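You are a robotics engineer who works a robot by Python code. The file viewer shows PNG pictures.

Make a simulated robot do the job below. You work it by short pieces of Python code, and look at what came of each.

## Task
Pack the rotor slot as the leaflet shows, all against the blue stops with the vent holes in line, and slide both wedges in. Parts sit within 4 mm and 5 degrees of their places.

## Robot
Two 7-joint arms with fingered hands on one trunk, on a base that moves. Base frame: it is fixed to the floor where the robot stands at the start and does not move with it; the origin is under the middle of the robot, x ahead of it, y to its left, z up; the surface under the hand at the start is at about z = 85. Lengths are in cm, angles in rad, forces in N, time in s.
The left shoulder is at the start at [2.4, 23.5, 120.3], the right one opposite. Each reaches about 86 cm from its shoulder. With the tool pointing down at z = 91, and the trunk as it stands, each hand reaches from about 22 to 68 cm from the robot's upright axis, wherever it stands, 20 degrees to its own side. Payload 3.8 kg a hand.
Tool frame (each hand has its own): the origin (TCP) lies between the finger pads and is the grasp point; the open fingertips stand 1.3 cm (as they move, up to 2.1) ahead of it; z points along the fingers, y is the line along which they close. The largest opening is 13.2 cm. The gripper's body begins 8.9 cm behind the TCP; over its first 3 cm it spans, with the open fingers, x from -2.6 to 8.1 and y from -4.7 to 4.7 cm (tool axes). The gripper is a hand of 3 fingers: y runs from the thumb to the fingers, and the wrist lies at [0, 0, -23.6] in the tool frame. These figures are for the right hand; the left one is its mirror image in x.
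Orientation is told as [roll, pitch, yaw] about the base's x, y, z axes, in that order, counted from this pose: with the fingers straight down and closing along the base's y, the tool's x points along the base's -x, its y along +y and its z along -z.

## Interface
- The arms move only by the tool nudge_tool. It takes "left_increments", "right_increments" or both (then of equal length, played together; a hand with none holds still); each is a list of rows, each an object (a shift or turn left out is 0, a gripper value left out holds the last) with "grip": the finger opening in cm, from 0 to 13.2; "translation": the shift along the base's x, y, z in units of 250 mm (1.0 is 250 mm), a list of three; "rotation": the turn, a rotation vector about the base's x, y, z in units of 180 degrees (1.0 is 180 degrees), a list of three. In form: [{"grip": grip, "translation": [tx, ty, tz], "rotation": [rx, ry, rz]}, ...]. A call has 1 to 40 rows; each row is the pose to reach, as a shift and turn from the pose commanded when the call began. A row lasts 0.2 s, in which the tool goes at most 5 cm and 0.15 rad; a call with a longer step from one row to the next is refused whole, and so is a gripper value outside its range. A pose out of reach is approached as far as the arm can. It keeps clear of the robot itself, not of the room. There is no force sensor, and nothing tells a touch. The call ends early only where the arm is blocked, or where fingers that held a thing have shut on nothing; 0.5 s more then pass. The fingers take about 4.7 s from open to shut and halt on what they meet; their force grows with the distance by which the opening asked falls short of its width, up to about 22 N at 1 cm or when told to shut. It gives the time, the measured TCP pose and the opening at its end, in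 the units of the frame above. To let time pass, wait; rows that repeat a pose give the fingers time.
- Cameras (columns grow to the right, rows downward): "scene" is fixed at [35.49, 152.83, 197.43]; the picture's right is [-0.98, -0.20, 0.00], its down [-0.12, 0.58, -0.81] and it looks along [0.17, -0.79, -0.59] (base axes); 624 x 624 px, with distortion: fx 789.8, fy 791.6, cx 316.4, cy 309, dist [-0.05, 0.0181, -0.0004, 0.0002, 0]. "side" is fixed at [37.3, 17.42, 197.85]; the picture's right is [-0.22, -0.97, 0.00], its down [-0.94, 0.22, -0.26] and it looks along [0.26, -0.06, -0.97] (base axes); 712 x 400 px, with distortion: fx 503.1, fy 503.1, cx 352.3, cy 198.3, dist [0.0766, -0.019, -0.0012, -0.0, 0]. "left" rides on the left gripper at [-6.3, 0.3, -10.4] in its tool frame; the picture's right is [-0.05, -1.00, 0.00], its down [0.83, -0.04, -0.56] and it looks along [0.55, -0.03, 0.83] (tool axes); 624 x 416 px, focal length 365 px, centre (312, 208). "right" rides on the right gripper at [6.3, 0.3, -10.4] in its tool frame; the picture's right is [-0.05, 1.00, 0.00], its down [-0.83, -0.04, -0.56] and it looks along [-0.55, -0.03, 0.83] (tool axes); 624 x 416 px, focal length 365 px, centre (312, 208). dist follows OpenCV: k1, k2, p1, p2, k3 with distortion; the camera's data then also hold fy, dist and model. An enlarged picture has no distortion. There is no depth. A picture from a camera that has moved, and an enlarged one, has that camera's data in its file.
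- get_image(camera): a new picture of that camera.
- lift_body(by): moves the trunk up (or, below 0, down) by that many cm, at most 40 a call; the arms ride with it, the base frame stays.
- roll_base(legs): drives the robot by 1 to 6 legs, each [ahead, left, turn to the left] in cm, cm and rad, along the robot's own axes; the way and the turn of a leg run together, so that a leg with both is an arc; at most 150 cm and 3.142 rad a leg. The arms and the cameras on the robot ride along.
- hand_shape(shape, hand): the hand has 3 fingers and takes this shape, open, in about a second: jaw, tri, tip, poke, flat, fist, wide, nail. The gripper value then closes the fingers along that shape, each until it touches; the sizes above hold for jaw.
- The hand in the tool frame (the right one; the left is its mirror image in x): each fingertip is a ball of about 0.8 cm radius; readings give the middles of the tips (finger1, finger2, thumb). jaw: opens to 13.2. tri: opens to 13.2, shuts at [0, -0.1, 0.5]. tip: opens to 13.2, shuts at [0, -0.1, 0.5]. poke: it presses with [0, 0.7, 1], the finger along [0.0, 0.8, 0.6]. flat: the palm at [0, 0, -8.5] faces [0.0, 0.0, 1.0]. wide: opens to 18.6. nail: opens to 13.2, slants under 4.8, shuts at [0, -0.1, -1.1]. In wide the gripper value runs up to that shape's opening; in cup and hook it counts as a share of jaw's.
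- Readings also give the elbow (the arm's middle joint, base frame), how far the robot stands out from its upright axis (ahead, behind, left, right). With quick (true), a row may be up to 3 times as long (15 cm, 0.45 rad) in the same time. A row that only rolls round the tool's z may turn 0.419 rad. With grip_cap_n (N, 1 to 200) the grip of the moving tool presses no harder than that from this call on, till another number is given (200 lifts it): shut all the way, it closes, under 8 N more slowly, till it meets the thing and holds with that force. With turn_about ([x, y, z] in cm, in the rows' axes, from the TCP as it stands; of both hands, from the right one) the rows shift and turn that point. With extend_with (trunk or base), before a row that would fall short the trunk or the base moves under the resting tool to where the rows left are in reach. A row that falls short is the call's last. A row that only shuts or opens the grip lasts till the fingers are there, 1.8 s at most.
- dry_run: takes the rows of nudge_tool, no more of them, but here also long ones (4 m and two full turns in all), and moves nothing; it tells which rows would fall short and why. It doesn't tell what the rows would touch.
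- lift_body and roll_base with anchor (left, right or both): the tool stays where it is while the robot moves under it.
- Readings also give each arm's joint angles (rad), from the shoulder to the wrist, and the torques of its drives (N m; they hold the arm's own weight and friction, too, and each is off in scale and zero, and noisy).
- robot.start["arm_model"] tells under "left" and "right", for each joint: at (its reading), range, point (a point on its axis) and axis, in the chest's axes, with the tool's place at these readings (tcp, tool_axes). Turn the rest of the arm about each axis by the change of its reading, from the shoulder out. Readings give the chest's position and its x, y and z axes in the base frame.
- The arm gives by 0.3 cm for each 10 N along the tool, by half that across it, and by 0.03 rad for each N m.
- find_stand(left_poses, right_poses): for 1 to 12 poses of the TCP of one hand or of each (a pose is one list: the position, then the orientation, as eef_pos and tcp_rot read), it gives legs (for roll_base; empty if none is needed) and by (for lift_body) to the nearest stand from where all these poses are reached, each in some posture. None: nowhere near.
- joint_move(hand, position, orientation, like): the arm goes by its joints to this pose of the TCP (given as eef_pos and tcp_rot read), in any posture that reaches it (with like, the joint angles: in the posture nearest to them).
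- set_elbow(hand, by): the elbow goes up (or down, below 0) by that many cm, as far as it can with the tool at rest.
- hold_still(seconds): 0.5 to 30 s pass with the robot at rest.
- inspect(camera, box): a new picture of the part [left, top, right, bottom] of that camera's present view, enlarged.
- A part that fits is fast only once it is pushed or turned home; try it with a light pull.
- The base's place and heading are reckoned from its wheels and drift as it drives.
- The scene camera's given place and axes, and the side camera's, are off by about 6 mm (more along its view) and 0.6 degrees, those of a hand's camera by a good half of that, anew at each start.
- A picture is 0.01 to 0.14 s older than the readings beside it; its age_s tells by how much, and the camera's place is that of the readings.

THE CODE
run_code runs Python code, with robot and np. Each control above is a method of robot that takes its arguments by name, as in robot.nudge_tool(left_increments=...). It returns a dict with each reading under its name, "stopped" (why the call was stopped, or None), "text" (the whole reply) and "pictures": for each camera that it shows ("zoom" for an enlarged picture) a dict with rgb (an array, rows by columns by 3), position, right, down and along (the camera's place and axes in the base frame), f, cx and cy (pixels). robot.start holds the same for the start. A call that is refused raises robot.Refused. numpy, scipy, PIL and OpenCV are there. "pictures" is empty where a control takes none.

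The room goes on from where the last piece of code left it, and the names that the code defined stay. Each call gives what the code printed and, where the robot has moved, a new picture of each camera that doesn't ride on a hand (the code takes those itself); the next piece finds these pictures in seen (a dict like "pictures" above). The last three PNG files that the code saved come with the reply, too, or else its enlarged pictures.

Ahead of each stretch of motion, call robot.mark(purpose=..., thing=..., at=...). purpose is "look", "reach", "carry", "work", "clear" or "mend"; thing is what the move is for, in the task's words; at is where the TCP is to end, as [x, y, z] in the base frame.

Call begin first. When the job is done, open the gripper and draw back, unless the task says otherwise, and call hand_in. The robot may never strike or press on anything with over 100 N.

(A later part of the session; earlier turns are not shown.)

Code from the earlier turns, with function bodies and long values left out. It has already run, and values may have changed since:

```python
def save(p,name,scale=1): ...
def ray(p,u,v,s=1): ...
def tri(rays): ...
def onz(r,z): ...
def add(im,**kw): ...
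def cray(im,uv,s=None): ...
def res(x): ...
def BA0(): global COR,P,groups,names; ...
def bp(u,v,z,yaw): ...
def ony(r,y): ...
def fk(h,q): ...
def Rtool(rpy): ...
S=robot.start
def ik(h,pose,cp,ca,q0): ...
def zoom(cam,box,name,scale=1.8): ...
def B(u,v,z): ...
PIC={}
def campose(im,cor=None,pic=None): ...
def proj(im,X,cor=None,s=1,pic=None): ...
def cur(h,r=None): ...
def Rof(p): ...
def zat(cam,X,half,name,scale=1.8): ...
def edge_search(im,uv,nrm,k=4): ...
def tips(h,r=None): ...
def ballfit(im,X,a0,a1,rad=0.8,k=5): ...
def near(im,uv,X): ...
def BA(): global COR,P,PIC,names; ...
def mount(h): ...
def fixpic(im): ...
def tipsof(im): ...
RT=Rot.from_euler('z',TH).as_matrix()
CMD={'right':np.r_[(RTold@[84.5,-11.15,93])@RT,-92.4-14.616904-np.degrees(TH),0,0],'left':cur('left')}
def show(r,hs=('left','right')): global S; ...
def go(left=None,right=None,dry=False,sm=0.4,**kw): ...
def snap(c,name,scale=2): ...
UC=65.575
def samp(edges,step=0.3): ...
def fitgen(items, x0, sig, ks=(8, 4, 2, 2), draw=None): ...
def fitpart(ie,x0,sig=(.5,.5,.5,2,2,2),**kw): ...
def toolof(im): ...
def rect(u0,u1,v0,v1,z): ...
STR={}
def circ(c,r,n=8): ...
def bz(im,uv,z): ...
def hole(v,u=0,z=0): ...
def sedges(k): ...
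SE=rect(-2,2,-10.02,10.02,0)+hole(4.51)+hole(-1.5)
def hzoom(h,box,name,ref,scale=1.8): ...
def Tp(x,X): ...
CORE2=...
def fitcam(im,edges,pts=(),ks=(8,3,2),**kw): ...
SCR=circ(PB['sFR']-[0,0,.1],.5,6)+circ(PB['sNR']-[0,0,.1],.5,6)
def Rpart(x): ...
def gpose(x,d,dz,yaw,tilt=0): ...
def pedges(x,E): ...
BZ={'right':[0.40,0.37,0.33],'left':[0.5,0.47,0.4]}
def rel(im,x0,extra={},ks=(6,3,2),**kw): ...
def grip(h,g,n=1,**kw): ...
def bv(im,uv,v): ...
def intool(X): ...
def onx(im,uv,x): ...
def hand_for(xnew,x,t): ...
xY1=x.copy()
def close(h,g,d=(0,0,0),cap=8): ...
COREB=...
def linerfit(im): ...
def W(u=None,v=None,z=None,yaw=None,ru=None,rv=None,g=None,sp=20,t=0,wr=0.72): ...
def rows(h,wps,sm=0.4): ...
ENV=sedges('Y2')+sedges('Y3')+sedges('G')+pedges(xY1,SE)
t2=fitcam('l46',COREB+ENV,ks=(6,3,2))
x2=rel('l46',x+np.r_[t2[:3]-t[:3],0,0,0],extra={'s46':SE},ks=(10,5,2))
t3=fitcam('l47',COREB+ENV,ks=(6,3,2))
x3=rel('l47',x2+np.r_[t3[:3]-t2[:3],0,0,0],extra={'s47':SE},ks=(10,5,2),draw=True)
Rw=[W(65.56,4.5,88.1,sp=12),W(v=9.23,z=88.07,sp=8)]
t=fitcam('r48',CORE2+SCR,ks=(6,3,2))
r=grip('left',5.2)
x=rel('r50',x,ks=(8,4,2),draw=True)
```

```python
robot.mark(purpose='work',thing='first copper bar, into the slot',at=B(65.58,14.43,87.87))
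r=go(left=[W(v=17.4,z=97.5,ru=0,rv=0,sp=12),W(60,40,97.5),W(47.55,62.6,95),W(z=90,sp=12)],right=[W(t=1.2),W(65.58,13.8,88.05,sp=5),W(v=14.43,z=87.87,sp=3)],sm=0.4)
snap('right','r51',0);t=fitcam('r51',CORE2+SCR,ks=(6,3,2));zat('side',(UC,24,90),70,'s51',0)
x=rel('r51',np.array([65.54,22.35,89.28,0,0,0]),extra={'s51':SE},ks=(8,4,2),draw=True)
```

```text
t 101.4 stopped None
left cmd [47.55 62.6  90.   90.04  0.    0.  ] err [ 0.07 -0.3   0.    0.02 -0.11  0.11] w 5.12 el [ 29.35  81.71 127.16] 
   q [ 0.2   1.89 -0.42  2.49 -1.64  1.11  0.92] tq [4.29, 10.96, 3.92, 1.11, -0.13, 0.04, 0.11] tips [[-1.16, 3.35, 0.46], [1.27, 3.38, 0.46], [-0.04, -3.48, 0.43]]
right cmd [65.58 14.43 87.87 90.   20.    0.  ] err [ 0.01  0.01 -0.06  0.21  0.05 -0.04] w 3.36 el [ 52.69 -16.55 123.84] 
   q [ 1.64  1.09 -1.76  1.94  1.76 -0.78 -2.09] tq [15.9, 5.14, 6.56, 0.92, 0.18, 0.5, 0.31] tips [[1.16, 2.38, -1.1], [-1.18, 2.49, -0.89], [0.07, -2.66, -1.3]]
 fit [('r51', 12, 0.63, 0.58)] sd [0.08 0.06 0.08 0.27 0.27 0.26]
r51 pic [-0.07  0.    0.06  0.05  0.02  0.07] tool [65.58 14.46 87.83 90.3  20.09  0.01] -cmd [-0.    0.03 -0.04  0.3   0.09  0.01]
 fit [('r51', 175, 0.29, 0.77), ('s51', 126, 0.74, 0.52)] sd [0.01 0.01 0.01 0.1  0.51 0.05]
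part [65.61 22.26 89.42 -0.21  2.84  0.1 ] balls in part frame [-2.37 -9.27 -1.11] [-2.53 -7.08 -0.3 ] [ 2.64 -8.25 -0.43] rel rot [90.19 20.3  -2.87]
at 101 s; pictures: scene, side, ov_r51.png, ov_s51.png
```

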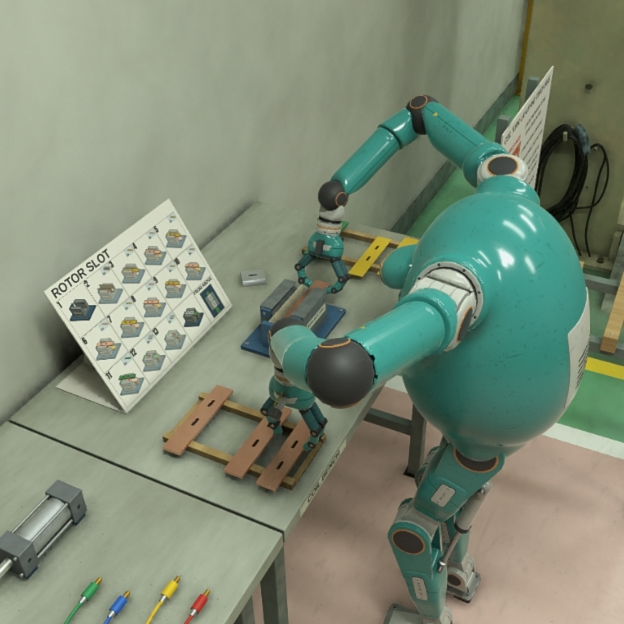

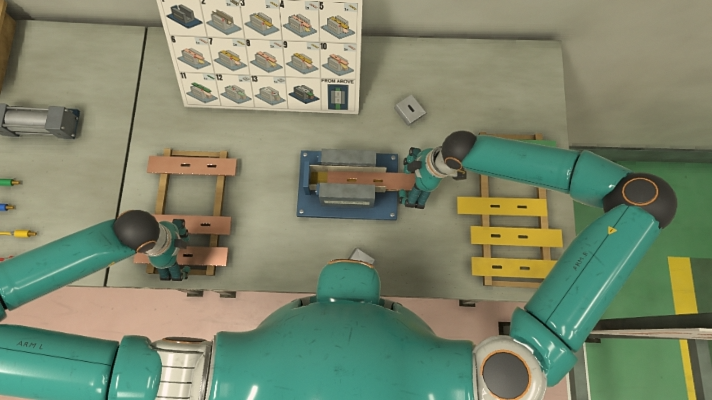

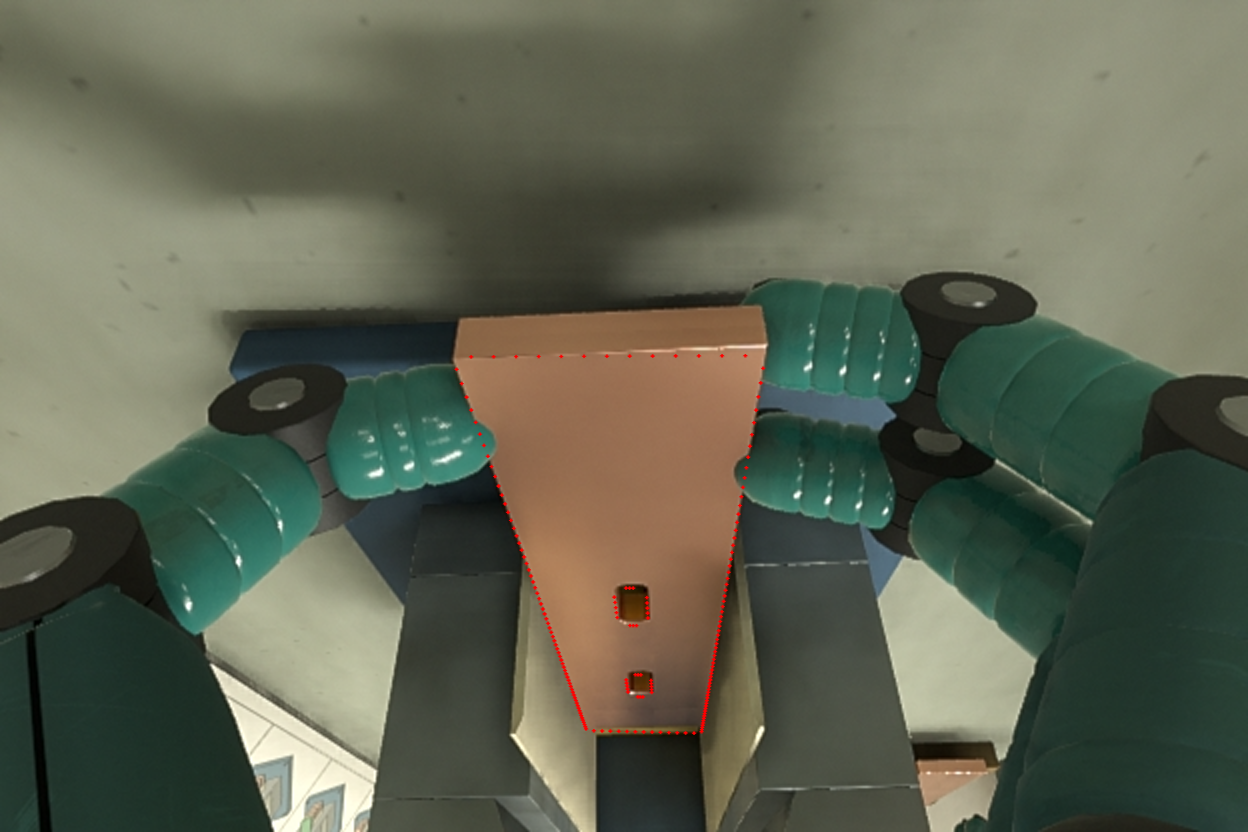

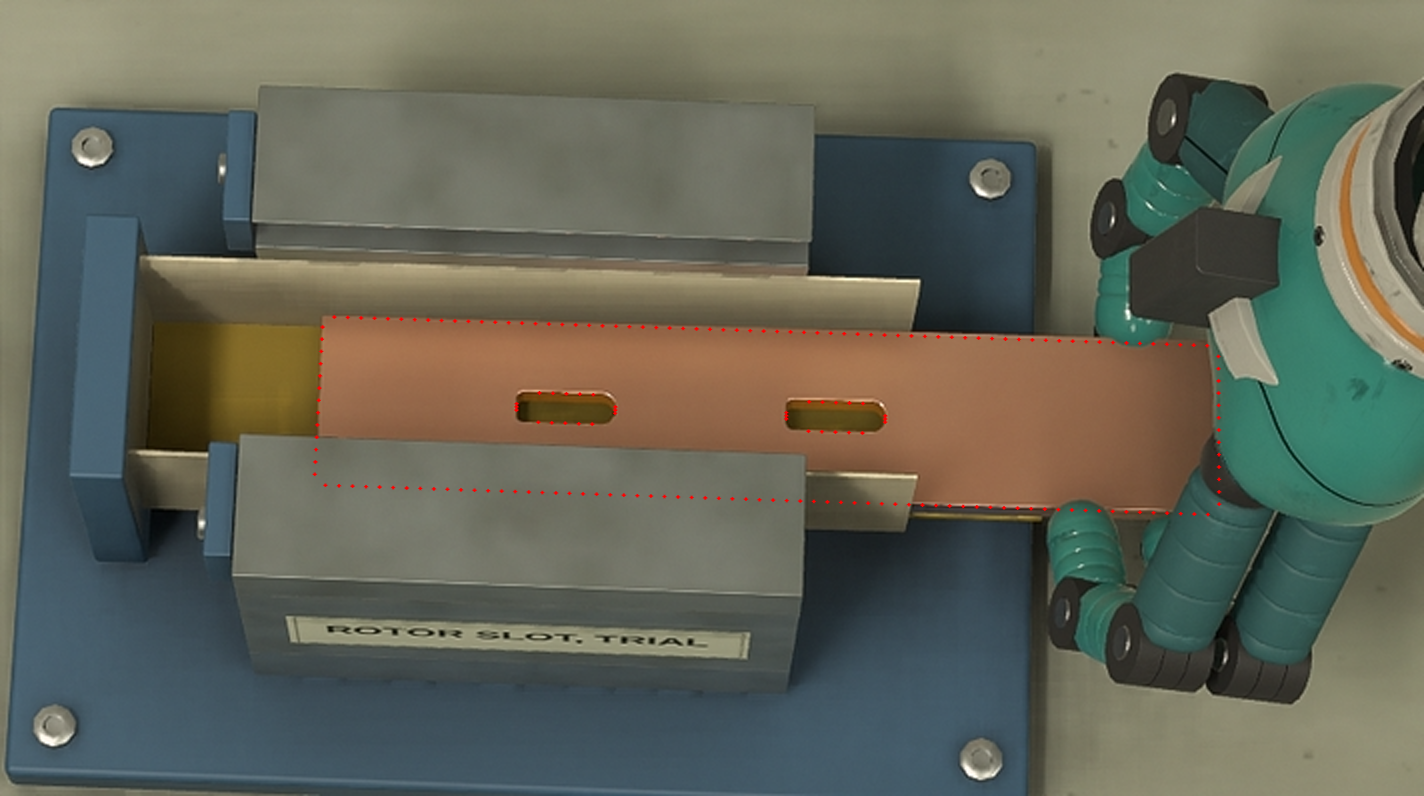

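```python
r=grip('right',4.8)
robot.mark(purpose='work',thing='first copper bar, against the blue stop',at=B(68.2,14.85,87.5))
r=go(right=[W(v=10.1,sp=12),W(68.2,10.1,87.5,sp=10),W(v=11,sp=5),W(v=14.2,sp=6),W(v=14.85,sp=3)],sm=0.25)
def home(name,ztop):
    zat('side',(UC,26,90),66,name,0)
    x=fitpart({name:SE},[65.54,26.13,ztop,0,0,0],sig=(.3,.5,.03,.1,.1,1),draw=True);print('top part',x);return x
snap('right','r52');home('s52',89.27)
```

```text
t 102.4 stopped None
right cmd [65.58 14.43 87.87 90.   20.    0.  ] err [-0.03  0.08  0.12  0.23 -0.12  0.02] w 4.9 el [ 52.59 -16.73 124.18] 
   q [ 1.64  1.09 -1.76  1.94  1.76 -0.78 -2.09] tq [14.89, 4.7, 5.41, 0.9, 0.11, 0.21, 0.23] tips [[1.21, 3.17, -0.97], [-1.15, 3.15, -0.96], [0.05, -3.39, -1.16]]
t 104.7 stopped None
right cmd [68.2  14.85 87.5  90.   20.    0.  ] err [-0.03 -0.25  0.14  0.35 -0.12  0.07] w 4.91 el [ 53.31 -15.6  123.07] 
   q [ 1.62  1.05 -1.74  1.83  1.81 -0.81 -2.18] tq [16.7, 3.03, 7.62, 0.86, 0.59, 1.04, 0.28] tips [[1.2, 3.21, -1.09], [-1.18, 3.18, -1.15], [0.05, -3.39, -1.16]]
 fit [('s52', 137, 0.15, 0.94)] sd [0.01 0.01 0.03 0.1  0.1  0.06]
top part [65.63 26.13 89.26 -0.   -0.01  0.31]
at 105 s; pictures: scene, side, r52.png, ov_s52.png
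```

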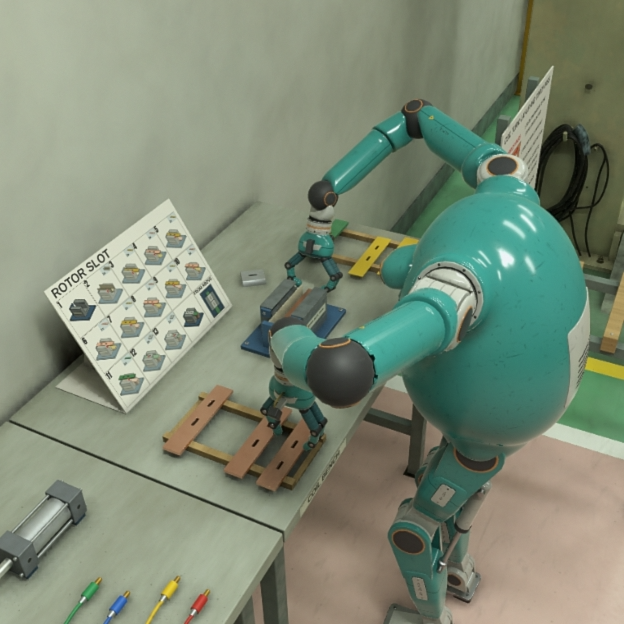

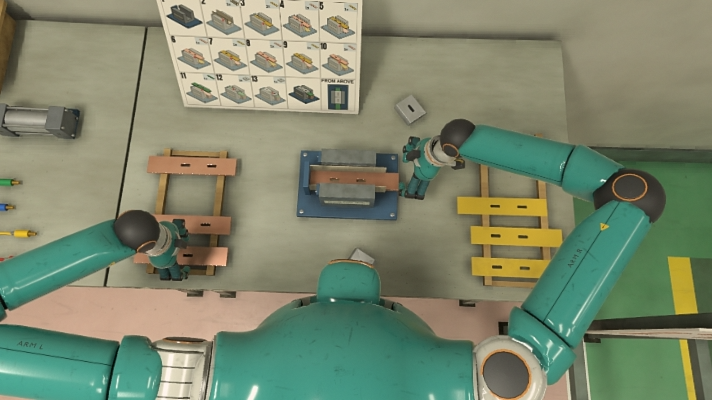

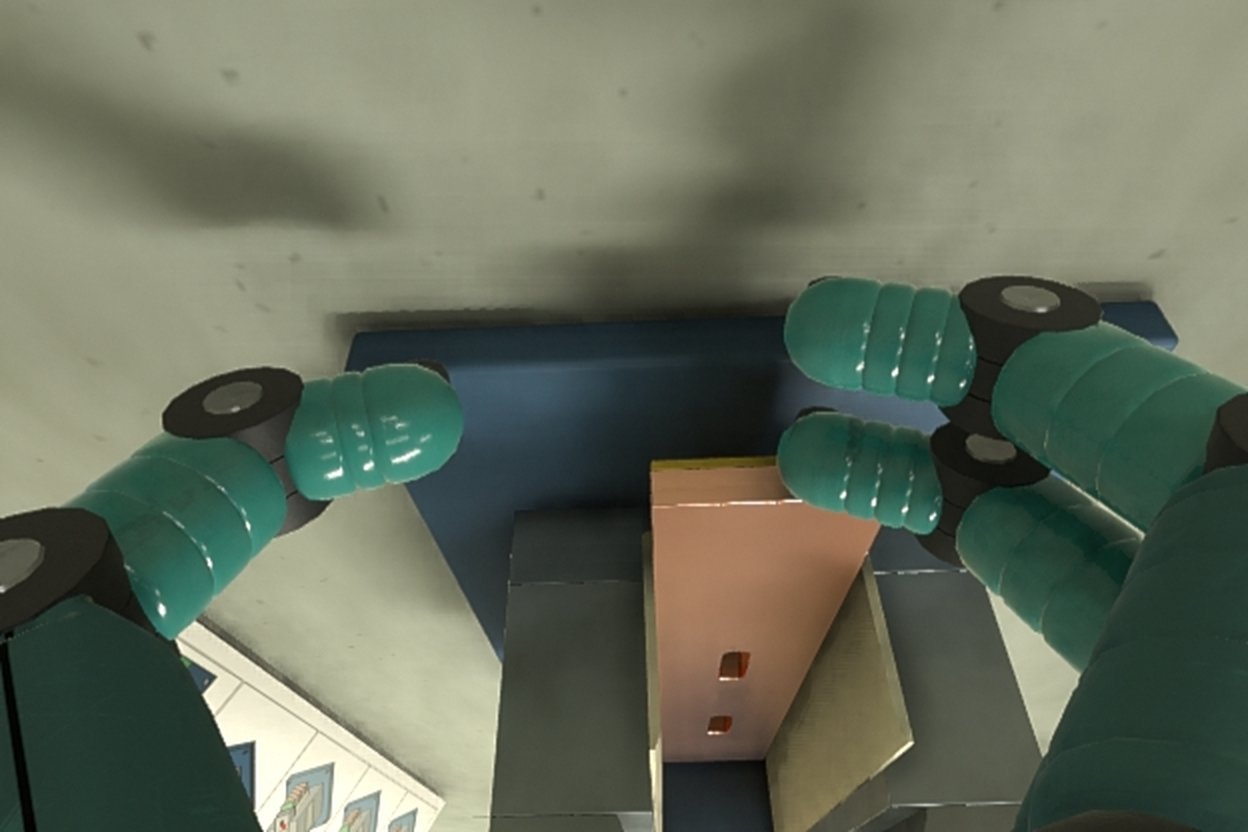

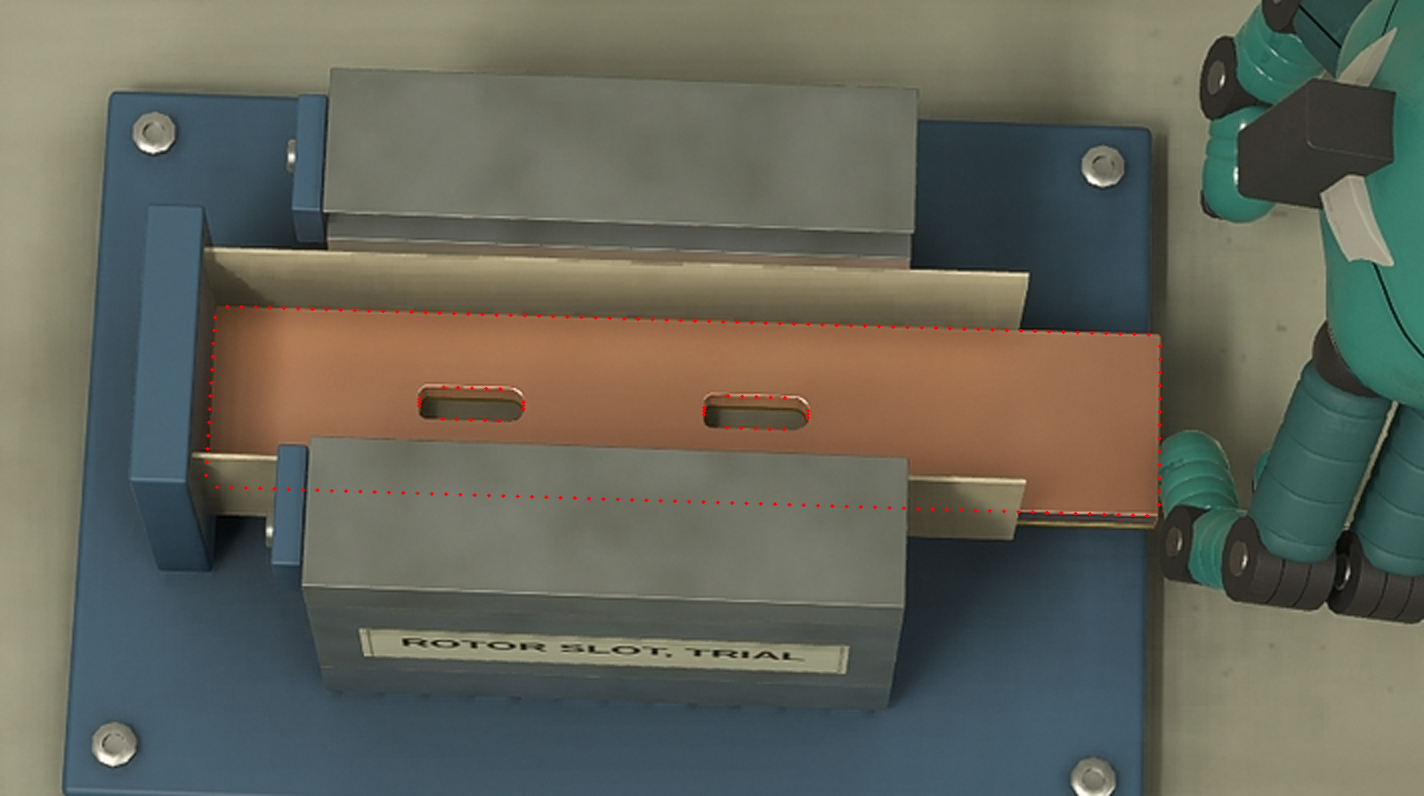

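```python
print('liner',linerfit('s52'))
def armpts(h,s=None):
    s=s or S;ca=np.array(s['chest axes']).T;pp=fk(h,s[h+'_joint angles'])[2];return [(s['chest position']+ca@p)@RT for p in pp]
pp=armpts('right');print(*pp)
Sh,El,Wr=pp[1],pp[3],pp[5];l1=np.linalg.norm(El-Sh);l2=np.linalg.norm(Wr-El)
def frame(Wr):
    n=Wr-Sh;D=np.linalg.norm(n);n=n/D;hz=np.cross(n,[0,0,1]);hz/=np.linalg.norm(hz);up=np.cross(hz,n);a=(l1*l1-l2*l2+D*D)/2/D
    return Sh+a*n,np.sqrt(l1*l1-a*a),hz,up
c,R_,hz,up=frame(Wr);sw=np.degrees(np.arctan2((El-c)@up,(El-c)@hz));print('swivel',sw,R_)
SG=np.array([[35.1,v,z] for v in np.arange(-25.8,-60,-1) for z in(118,114,110)]+[[u,v,120] for u in(35.2,38.2) for v in(-30,-33)])
def clear(Wr,sw):
    c,R_,hz,up=frame(np.array(Wr));E=c+R_*(np.cos(np.radians(sw))*hz+np.sin(np.radians(sw))*up)
    X=np.r_[np.linspace(Sh,E,30),np.linspace(E,Wr,30)];return E,round(np.linalg.norm(X[:,None]-SG,axis=2).min(),1)
for w in[(54.5,-11.7,109.8),(47.5,-11.7,109.8),(61.4,-7,109.8),(75.6,-12,111)]:
    print(w,[clear(w,s_) for s_ in(sw,45,55,65)])
```

```text
fit [('s52', 54, 0.09, 0.94)] sd [0.01 0.08]
liner [65.59  0.25]
[ 24.69   9.09 117.8 ] [ 26.98   2.83 119.57] [ 34.31  -3.34 120.93] [ 53.26 -15.79 122.87] [ 59.81  -9.51 118.7 ] [ 68.09   6.6  109.7 ] [ 68.11   8.49 104.53]
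swivel 23.019803853558848 22.75236884110583
(54.5, -11.7, 109.8) [(array([ 34.1 , -28.46, 123.85]), np.float64(4.0)), (array([ 38.95, -24.64, 131.83]), np.float64(11.5)), (array([ 41.38, -21.93, 134.66]), np.float64(15.0)), (array([ 43.86, -18.73, 136.86]), np.float64(18.2))]
(47.5, -11.7, 109.8) [(array([ 27.77, -29.26, 123.84]), np.float64(2.8)), (array([ 33.83, -26.24, 132.08]), np.float64(8.5)), (array([ 36.91, -23.85, 135.  ]), np.float64(11.4)), (array([ 40.07, -20.91, 137.27]), np.float64(14.0))]
(61.4, -7, 109.8) [(array([ 42.27, -25.43, 123.56]), np.float64(7.1)), (array([ 45.73, -20.88, 131.17]), np.float64(16.1)), (array([ 47.36, -17.88, 133.86]), np.float64(19.3)), (array([ 48.94, -14.41, 135.96]), np.float64(22.1))]
(75.6, -12, 111) [(array([ 49.09, -20.72, 121.77]), np.float64(14.1)), (array([ 51.06, -17.42, 127.21]), np.float64(18.2)), (array([ 52.05, -15.29, 129.14]), np.float64(20.3)), (array([ 53.06, -12.84, 130.64]), np.float64(22.2))]
at 105 s; pictures: none, as the robot has not moved
```

```python
def swiv():
    global Sh
    pp=armpts('right');Sh=pp[1];c,R_,hz,up=frame(pp[5]);sw=np.degrees(np.arctan2((pp[3]-c)@up,(pp[3]-c)@hz));print('swivel',round(sw,1),'sign dist',clear(pp[5],sw));return sw
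robot.mark(purpose='clear',thing='first copper bar',at=B(67.5,12,88.5))
r=go(right=[W(67.5,12,88.5,ru=12,sp=10)],sm=0.3)
robot.mark(purpose='reach',thing='second yellow strip',at=B(54.55,-11.7,86.2))
show(robot.set_elbow(hand='right',by=12),['right']);swiv()
r=go(right=[W(58,-3,89.3,90,0,0)],sm=0.4);sw=swiv();print(clear((54.5,-11.7,109.8),sw))
```

```text
t 105.8 stopped None
right cmd [67.5 12.  88.5 90.  12.   0. ] err [-0.19 -0.01 -0.01  0.15  0.03  0.14] w 4.92 el [ 53.55 -15.27 125.37] 
   q [ 1.71  1.05 -1.81  1.87  1.77 -0.9  -2.09] tq [15.47, 4.47, 5.53, -0.02, 0.2, 0.07, 0.19] tips [[1.2, 3.21, -1.09], [-1.21, 3.18, -0.99], [0.05, -3.39, -1.16]]
t 107.6 stopped None
right cmd [67.5 12.  88.5 90.  12.   0. ] err [ 0.1  -0.04  0.17  0.12  0.03  0.03] w 4.92 el [ 54.33  -4.32 136.13] 
   q [ 2.2   0.75 -2.54  1.85  2.55 -0.42 -2.6 ] tq [14.2, 3.5, 2.65, -1.15, 0.09, 0.06, 0.28] tips [[1.2, 3.21, -1.09], [-1.21, 3.18, -0.99], [0.05, -3.39, -1.16]]
swivel 64.2 sign dist (array([ 54.35,  -4.18, 136.19]), np.float64(27.7))
t 109.4 stopped None
right cmd [58.  -3.  89.3 90.   0.   0. ] err [-0.36 -0.12 -0.21  0.06  0.29 -0.06] w 4.92 el [ 45.42 -19.49 134.55] 
   q [ 2.19  1.31 -2.52  2.24  1.62 -0.74 -2.08] tq [11.77, 0.69, 3.67, 0.67, -0.03, -0.05, 0.32] tips [[1.2, 3.21, -1.09], [-1.21, 3.18, -0.99], [0.05, -3.39, -1.16]]
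swivel 46.0 sign dist (array([ 45.52, -19.45, 134.6 ]), np.float64(18.7))
(array([ 39.48, -24.34, 132.36]), np.float64(12.1))
at 109 s; pictures: scene, side
```

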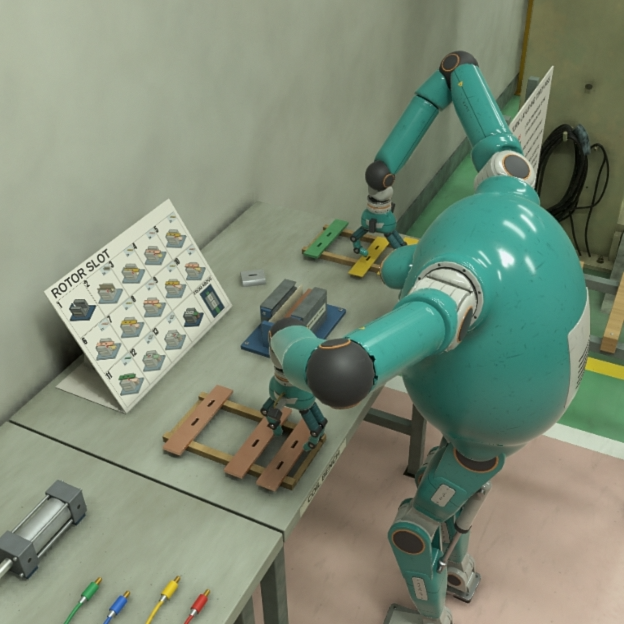

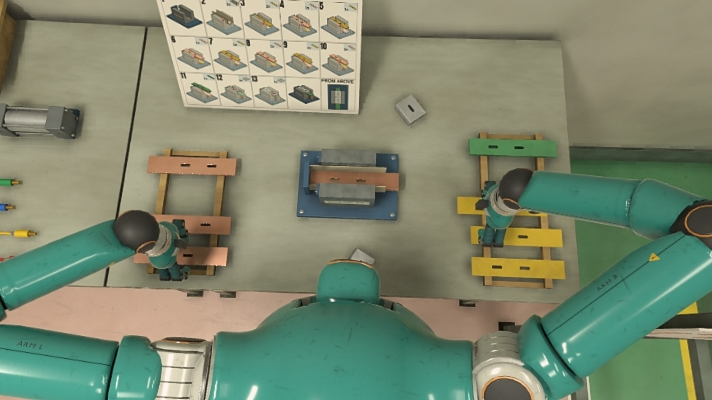

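```python
r=go(right=[W(54.7,-11.7,88.8,89.8,sp=12),W(z=87.7,sp=5)],sm=0.35);sw=swiv()
BZ['right']=[-.4,-.4,-.38];xY2=np.r_[STR['Y2'],0,0,0.]
ENV=sedges('Y3')+sedges('G')+pedges(xY1,SE)
snap('right','r53',0);t=fitcam('r53',ENV+sedges('Y2'),ks=(10,5,3,2));x=rel('r53',xY2,draw=True)
zat('scene',(40,-24,125),70,'c53',1.5)
```

```text
t 111.3 stopped None
right cmd [ 54.7 -11.7  87.7  89.8   0.    0. ] err [ 0.07 -0.19  0.22  0.26  0.23 -0.06] w 4.92 el [ 35.92 -26.75 128.99] 
   q [ 1.89  1.72 -2.25  2.23  1.51 -0.95 -2.35] tq [8.81, 1.09, 4.12, 0.42, 0.04, -0.05, 0.17] tips [[1.2, 3.21, -1.09], [-1.21, 3.18, -0.99], [0.05, -3.39, -1.16]]
swivel 32.7 sign dist (array([ 35.8 , -26.93, 129.  ]), np.float64(8.3))
 fit [('r53', 398, 0.14, 0.95)] sd [0.01 0.02 0.01 0.05 0.05 0.03]
r53 pic [ 0.03  0.1  -0.02  0.04  0.1   0.21] tool [ 54.81 -11.69  87.78  90.27   0.2    0.11] -cmd [0.11 0.01 0.08 0.47 0.2  0.11]
 fit [('r53', 154, 0.11, 1.0)] sd [0.01 0.02 0.02 0.12 0.74 0.05]
part [ 54.55 -10.46  86.8   -0.13  -0.25   0.01] balls in part frame [-2.94 -2.45  1.39] [-2.92 -0.04  1.4 ] [ 3.66 -1.27  1.33] rel rot [90.26  0.33  0.35]
at 111 s; pictures: scene, side, ov_r53.png, c53.png
```

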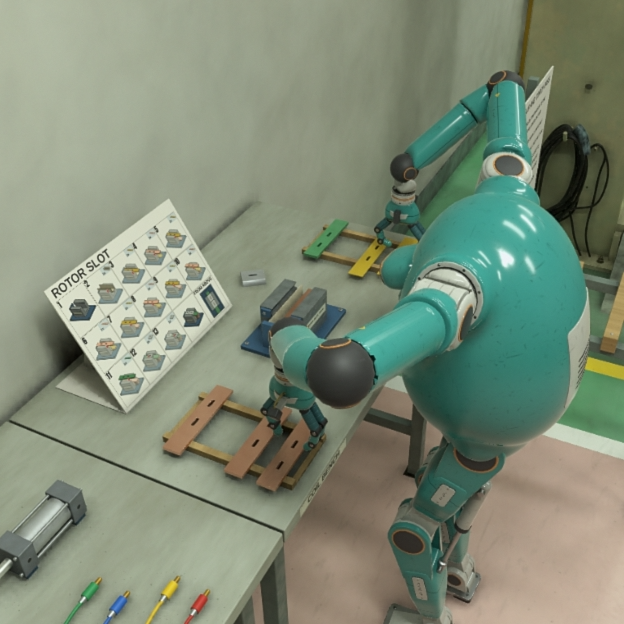

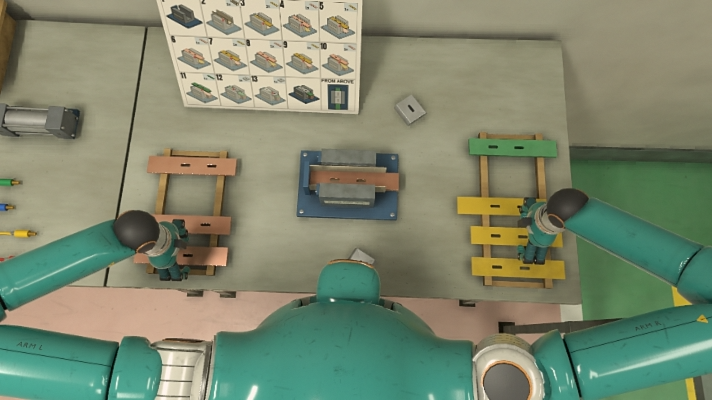

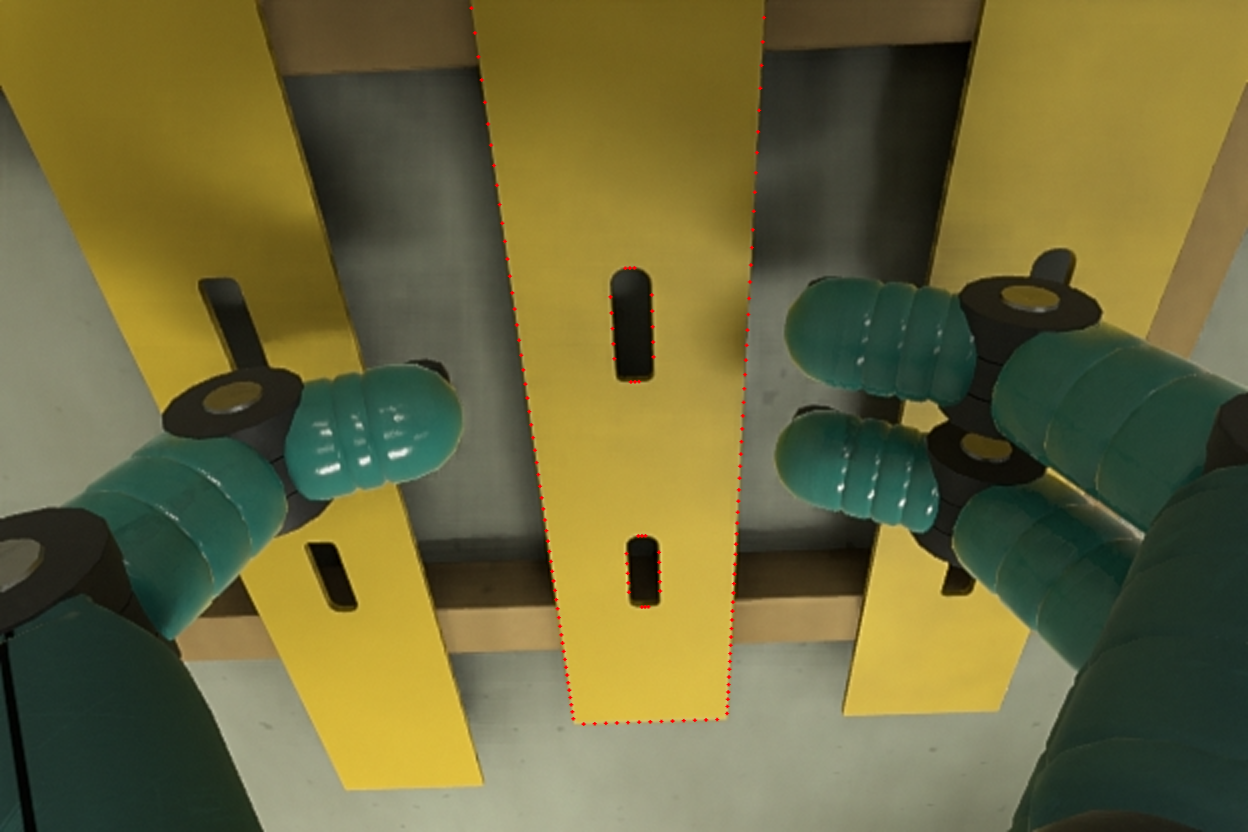

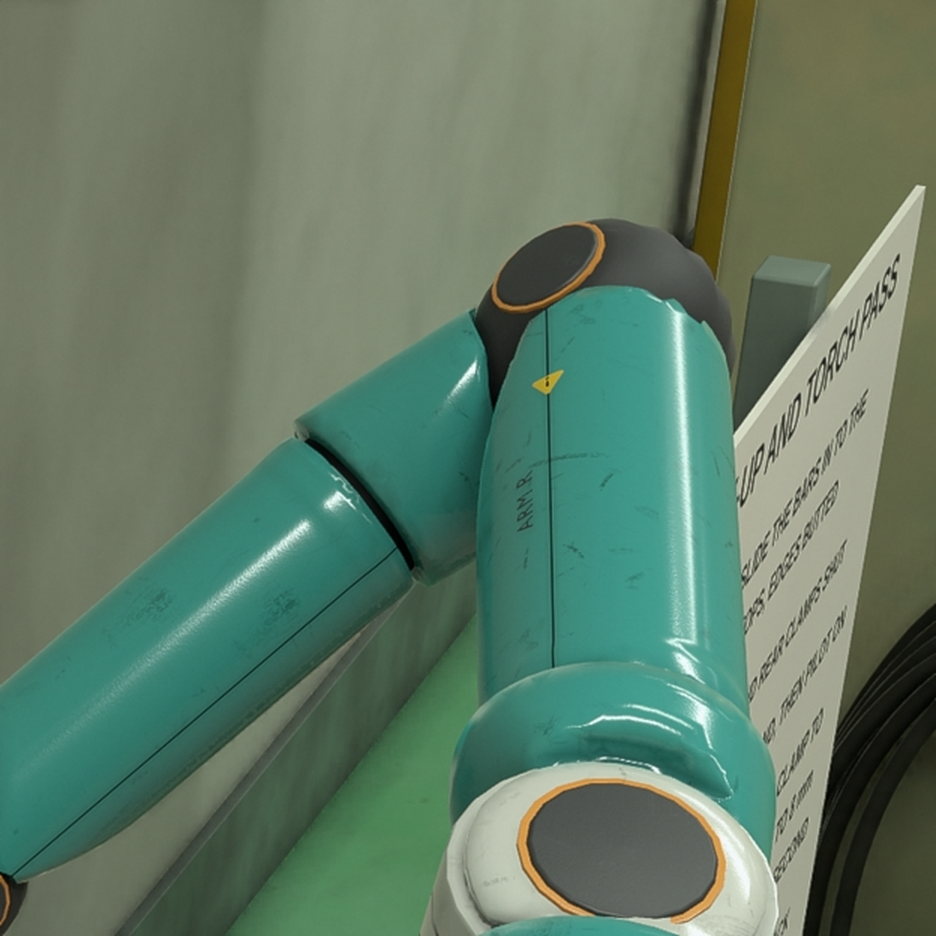

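```python
CMD['right'][:3]=t[:3]
r=go(right=[W(54.66,-11.6,86.23,89.65,-0.15,sp=5)],sm=0.1);sw=swiv()
snap('right','r54',0);t=fitcam('r54',ENV+sedges('Y2'),ks=(8,3,2));x=rel('r54',xY2)
```

```text
t 112.2 stopped None
right cmd [ 54.66 -11.6   86.23  89.65  -0.15   0.  ] err [-0.24 -0.07  0.03  0.07  0.09  0.06] w 4.92 el [ 36.17 -27.21 128.05] 
   q [ 1.75  1.7  -2.15  2.23  1.46 -0.93 -2.31] tq [9.37, 2.69, 4.1, 1.15, 0.03, 0.02, 0.17] tips [[1.2, 3.21, -1.09], [-1.21, 3.18, -0.99], [0.05, -3.39, -1.16]]
swivel 33.4 sign dist (array([ 36.47, -27.05, 127.99]), np.float64(7.5))
 fit [('r54', 368, 0.13, 0.94)] sd [0.01 0.02 0.01 0.05 0.05 0.03]
r54 pic [ 0.14 -0.07 -0.01  0.01  0.06  0.17] tool [ 54.57 -11.64  86.12  89.87  -0.09   0.14] -cmd [-0.09 -0.04 -0.11  0.22  0.06  0.14]
 fit [('r54', 154, 0.1, 1.0)] sd [0.01 0.02 0.02 0.1  0.64 0.04]
part [ 54.55 -10.45  86.79  -0.09  -0.28   0.02] balls in part frame [-3.2  -2.38 -0.25] [-3.16  0.03 -0.25] [ 3.41 -1.24 -0.32] rel rot [89.85  0.01  0.42]
at 112 s; pictures: scene, side
```

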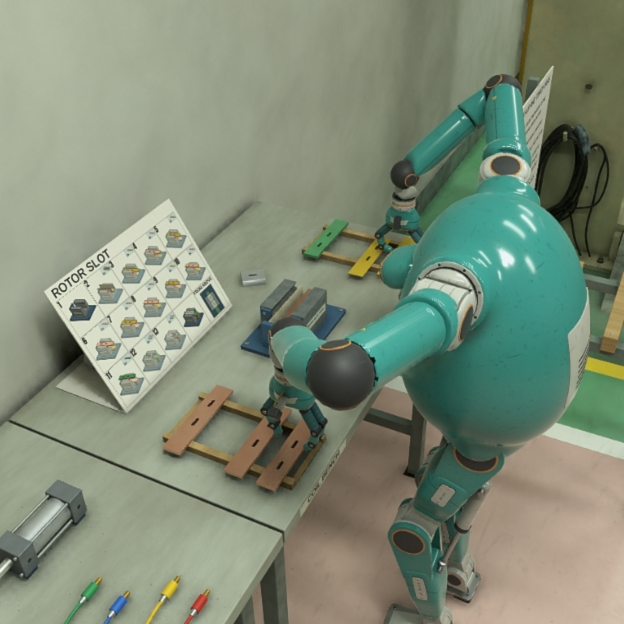

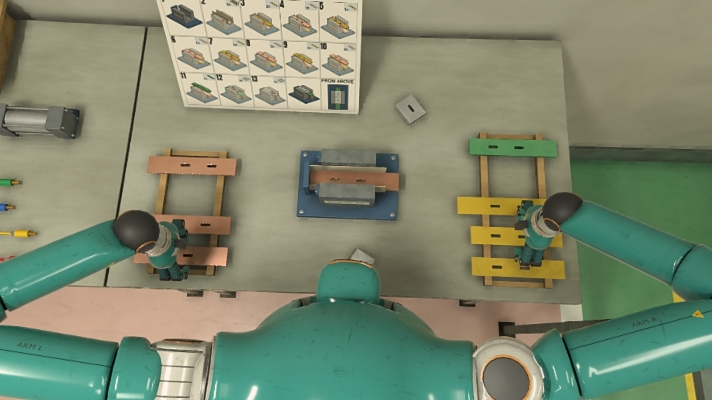

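```python
r=close('right',2.0,(0.04,0,0.04),8)
snap('right','r55',0);t=fitcam('r55',ENV,ks=(5,3,2));x=rel('r55',x,ks=(12,6,3,2))
ft=np.array(r['right_fingertips']);assert ft[0,1]>2.3 and ft[1,1]>2.3 and ft[2,1]<-2.3
robot.mark(purpose='carry',thing='second yellow strip',at=B(65.6,17,89))
r=go(right=[W(v=-11.3,z=CMD['right'][2]+1.6,sp=4)],sm=0.2)
snap('right','r56',0);t2=fitcam('r56',ENV,ks=(5,3,2));x2=rel('r56',x+np.r_[t2[:3]-t[:3],0,0,0],ks=(12,6,3,2),draw=True)
```

```text
t 113.5 stopped None
right cmd [ 54.7  -11.6   86.27  89.65  -0.15   0.  ] err [-0.09  0.03  0.09  0.07  0.09  0.  ] w 3.41 el [ 36.17 -27.21 128.05] 
   q [ 1.76  1.7  -2.15  2.23  1.46 -0.93 -2.31] tq [8.24, 2.06, 3.96, 1.12, -0.01, -0.02, 0.26] tips [[1.27, 2.51, -1.07], [-1.27, 2.46, -1.09], [-0.11, -2.49, -1.2]]
 fit [('r55', 203, 0.15, 0.88)] sd [0.02 0.02 0.01 0.06 0.07 0.04]
r55 pic [ 0.11  0.03 -0.01  0.02  0.15  0.18] tool [ 54.69 -11.6   86.24  89.89  -0.07   0.13] -cmd [-0.01  0.   -0.03  0.24  0.08  0.13]
 fit [('r55', 143, 0.1, 0.99)] sd [0.01 0.02 0.02 0.1  0.65 0.04]
part [ 54.57 -10.45  86.82  -0.13  -0.82   0.01] balls in part frame [-2.39 -2.41 -0.14] [-2.33  0.13 -0.14] [ 2.61 -1.04 -0.24] rel rot [89.88  0.06  0.94]
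t 114.8 stopped None
right cmd [ 54.7  -11.3   87.87  89.65  -0.15   0.  ] err [-0.14 -0.08 -0.06  0.07  0.09  0.  ] w 3.4 el [ 35.54 -27.11 128.52] 
   q [ 1.79  1.72 -2.13  2.25  1.49 -0.98 -2.32] tq [8.91, 1.4, 4.66, 0.52, 0.09, -0.05, 0.22] tips [[1.27, 2.51, -1.07], [-1.27, 2.46, -1.09], [-0.11, -2.49, -1.2]]
 fit [('r56', 244, 0.13, 0.93)] sd [0.02 0.02 0.01 0.06 0.06 0.04]
r56 pic [ 0.1   0.06  0.03 -0.03  0.15  0.16] tool [ 54.57 -11.29  87.85  89.86  -0.1    0.12] -cmd [-0.13  0.01 -0.02  0.21  0.05  0.12]
 fit [('r56', 142, 0.09, 0.99)] sd [0.01 0.02 0.02 0.1  0.66 0.04]
part [ 54.44 -10.15  88.41  -0.28  -1.26  -0.03] balls in part frame [-2.38 -2.4  -0.11] [-2.33  0.14 -0.11] [ 2.62 -1.03 -0.25] rel rot [89.89  0.18  1.38]
at 115 s; pictures: scene, side, ov_r56.png
```

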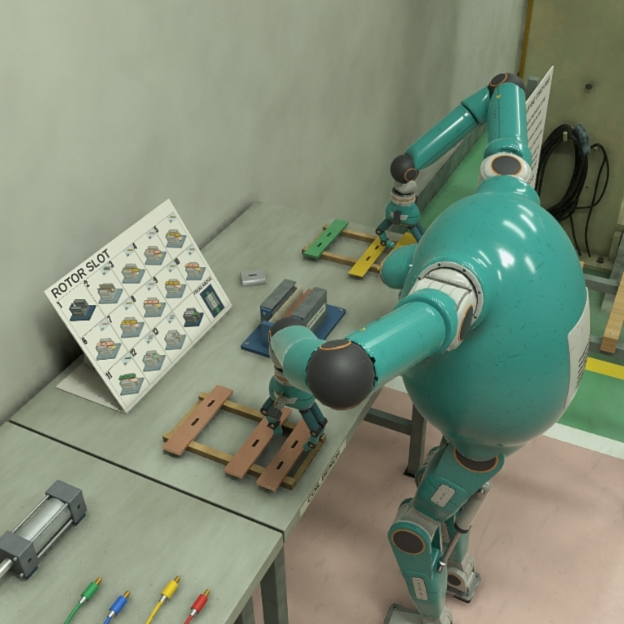

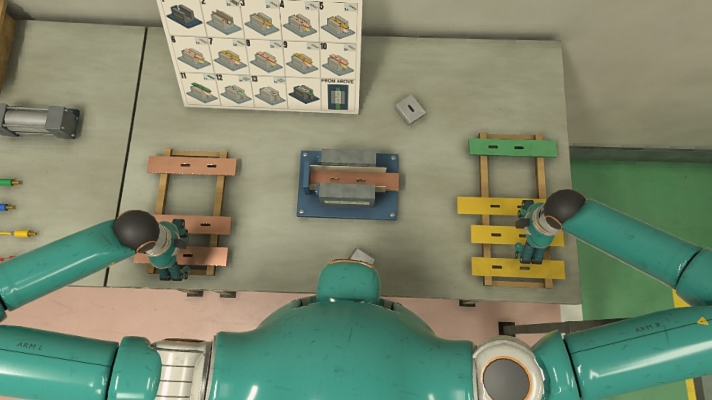

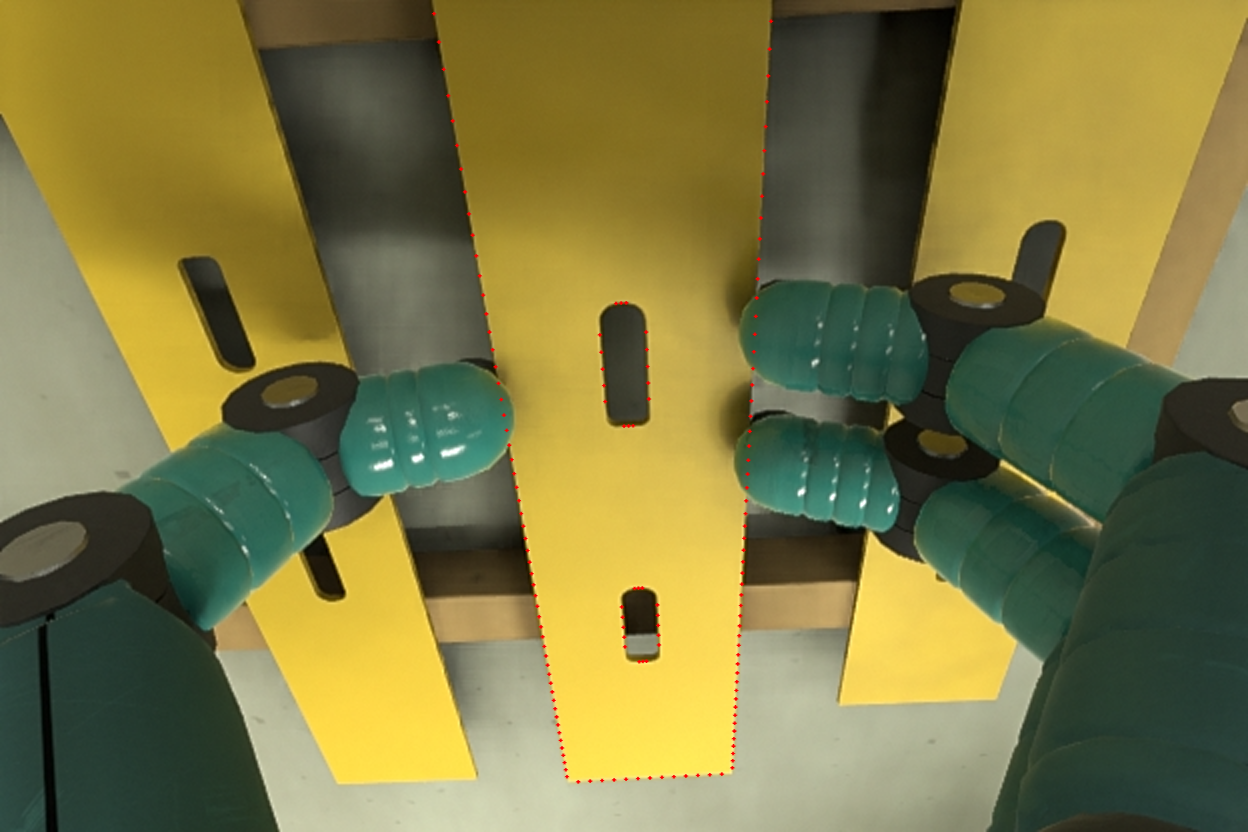

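```python
r=go(right=[W(58,-7,90.5,sp=14),W(65.77,4,93.2,89.93,0,0.8),W(v=16.9,z=93.1,sp=14),W(z=92.6,sp=4)],sm=0.5);sw=swiv()
def inslot(h,n,xg,draw=True):
    c=h[0]+n;snap(h,c,0);yw=CMD[h][3];fwd=(yw>0)==(h=='right')
    t=fitcam(c,(CORE2+SCR) if fwd else COREB+ENV,ks=(8,3,2))
    zat('side',(UC,21,xg[2]),70,'s'+n,0)
    return t,rel(c,xg,extra={'s'+n:SE},ks=(10,5,2),draw=draw)
t,x=inslot('right','57',np.array([65.63,18.05,93.15,0,-.4,.25]))
```

```text
t 117.9 stopped None
right cmd [65.77 16.9  92.6  89.93  0.    0.8 ] err [ 0.06 -0.02 -0.17  0.25  0.11 -0.34] w 3.4 el [ 56.05  -7.94 129.85] 
   q [ 1.93  0.84 -1.86  1.87  1.81 -1.07 -1.85] tq [15.51, 5.1, 5.37, -0.22, -0.11, 0.09, 0.2] tips [[1.27, 2.51, -1.07], [-1.27, 2.46, -1.09], [-0.11, -2.49, -1.2]]
swivel 30.8 sign dist (array([ 56.1 ,  -7.84, 129.79]), np.float64(25.3))
 fit [('r57', 123, 0.23, 0.67)] sd [0.05 0.03 0.03 0.12 0.14 0.13]
r57 pic [ 0.03  0.15 -0.03  0.02  0.1   0.08] tool [65.77 17.01 92.35 90.24  0.08  0.63] -cmd [ 0.    0.11 -0.25  0.31  0.08 -0.17]
 fit [('r57', 143, 0.12, 0.99), ('s57', 144, 0.25, 0.78)] sd [0.   0.01 0.01 0.1  0.48 0.04]
part [65.64 18.14 92.93 -0.08 -0.85  0.35] balls in part frame [-2.38 -2.4  -0.12] [-2.33  0.14 -0.11] [ 2.62 -1.03 -0.26] rel rot [89.89  0.17  1.48]
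at 118 s; pictures: scene, side, ov_r57.png, ov_s57.png
```

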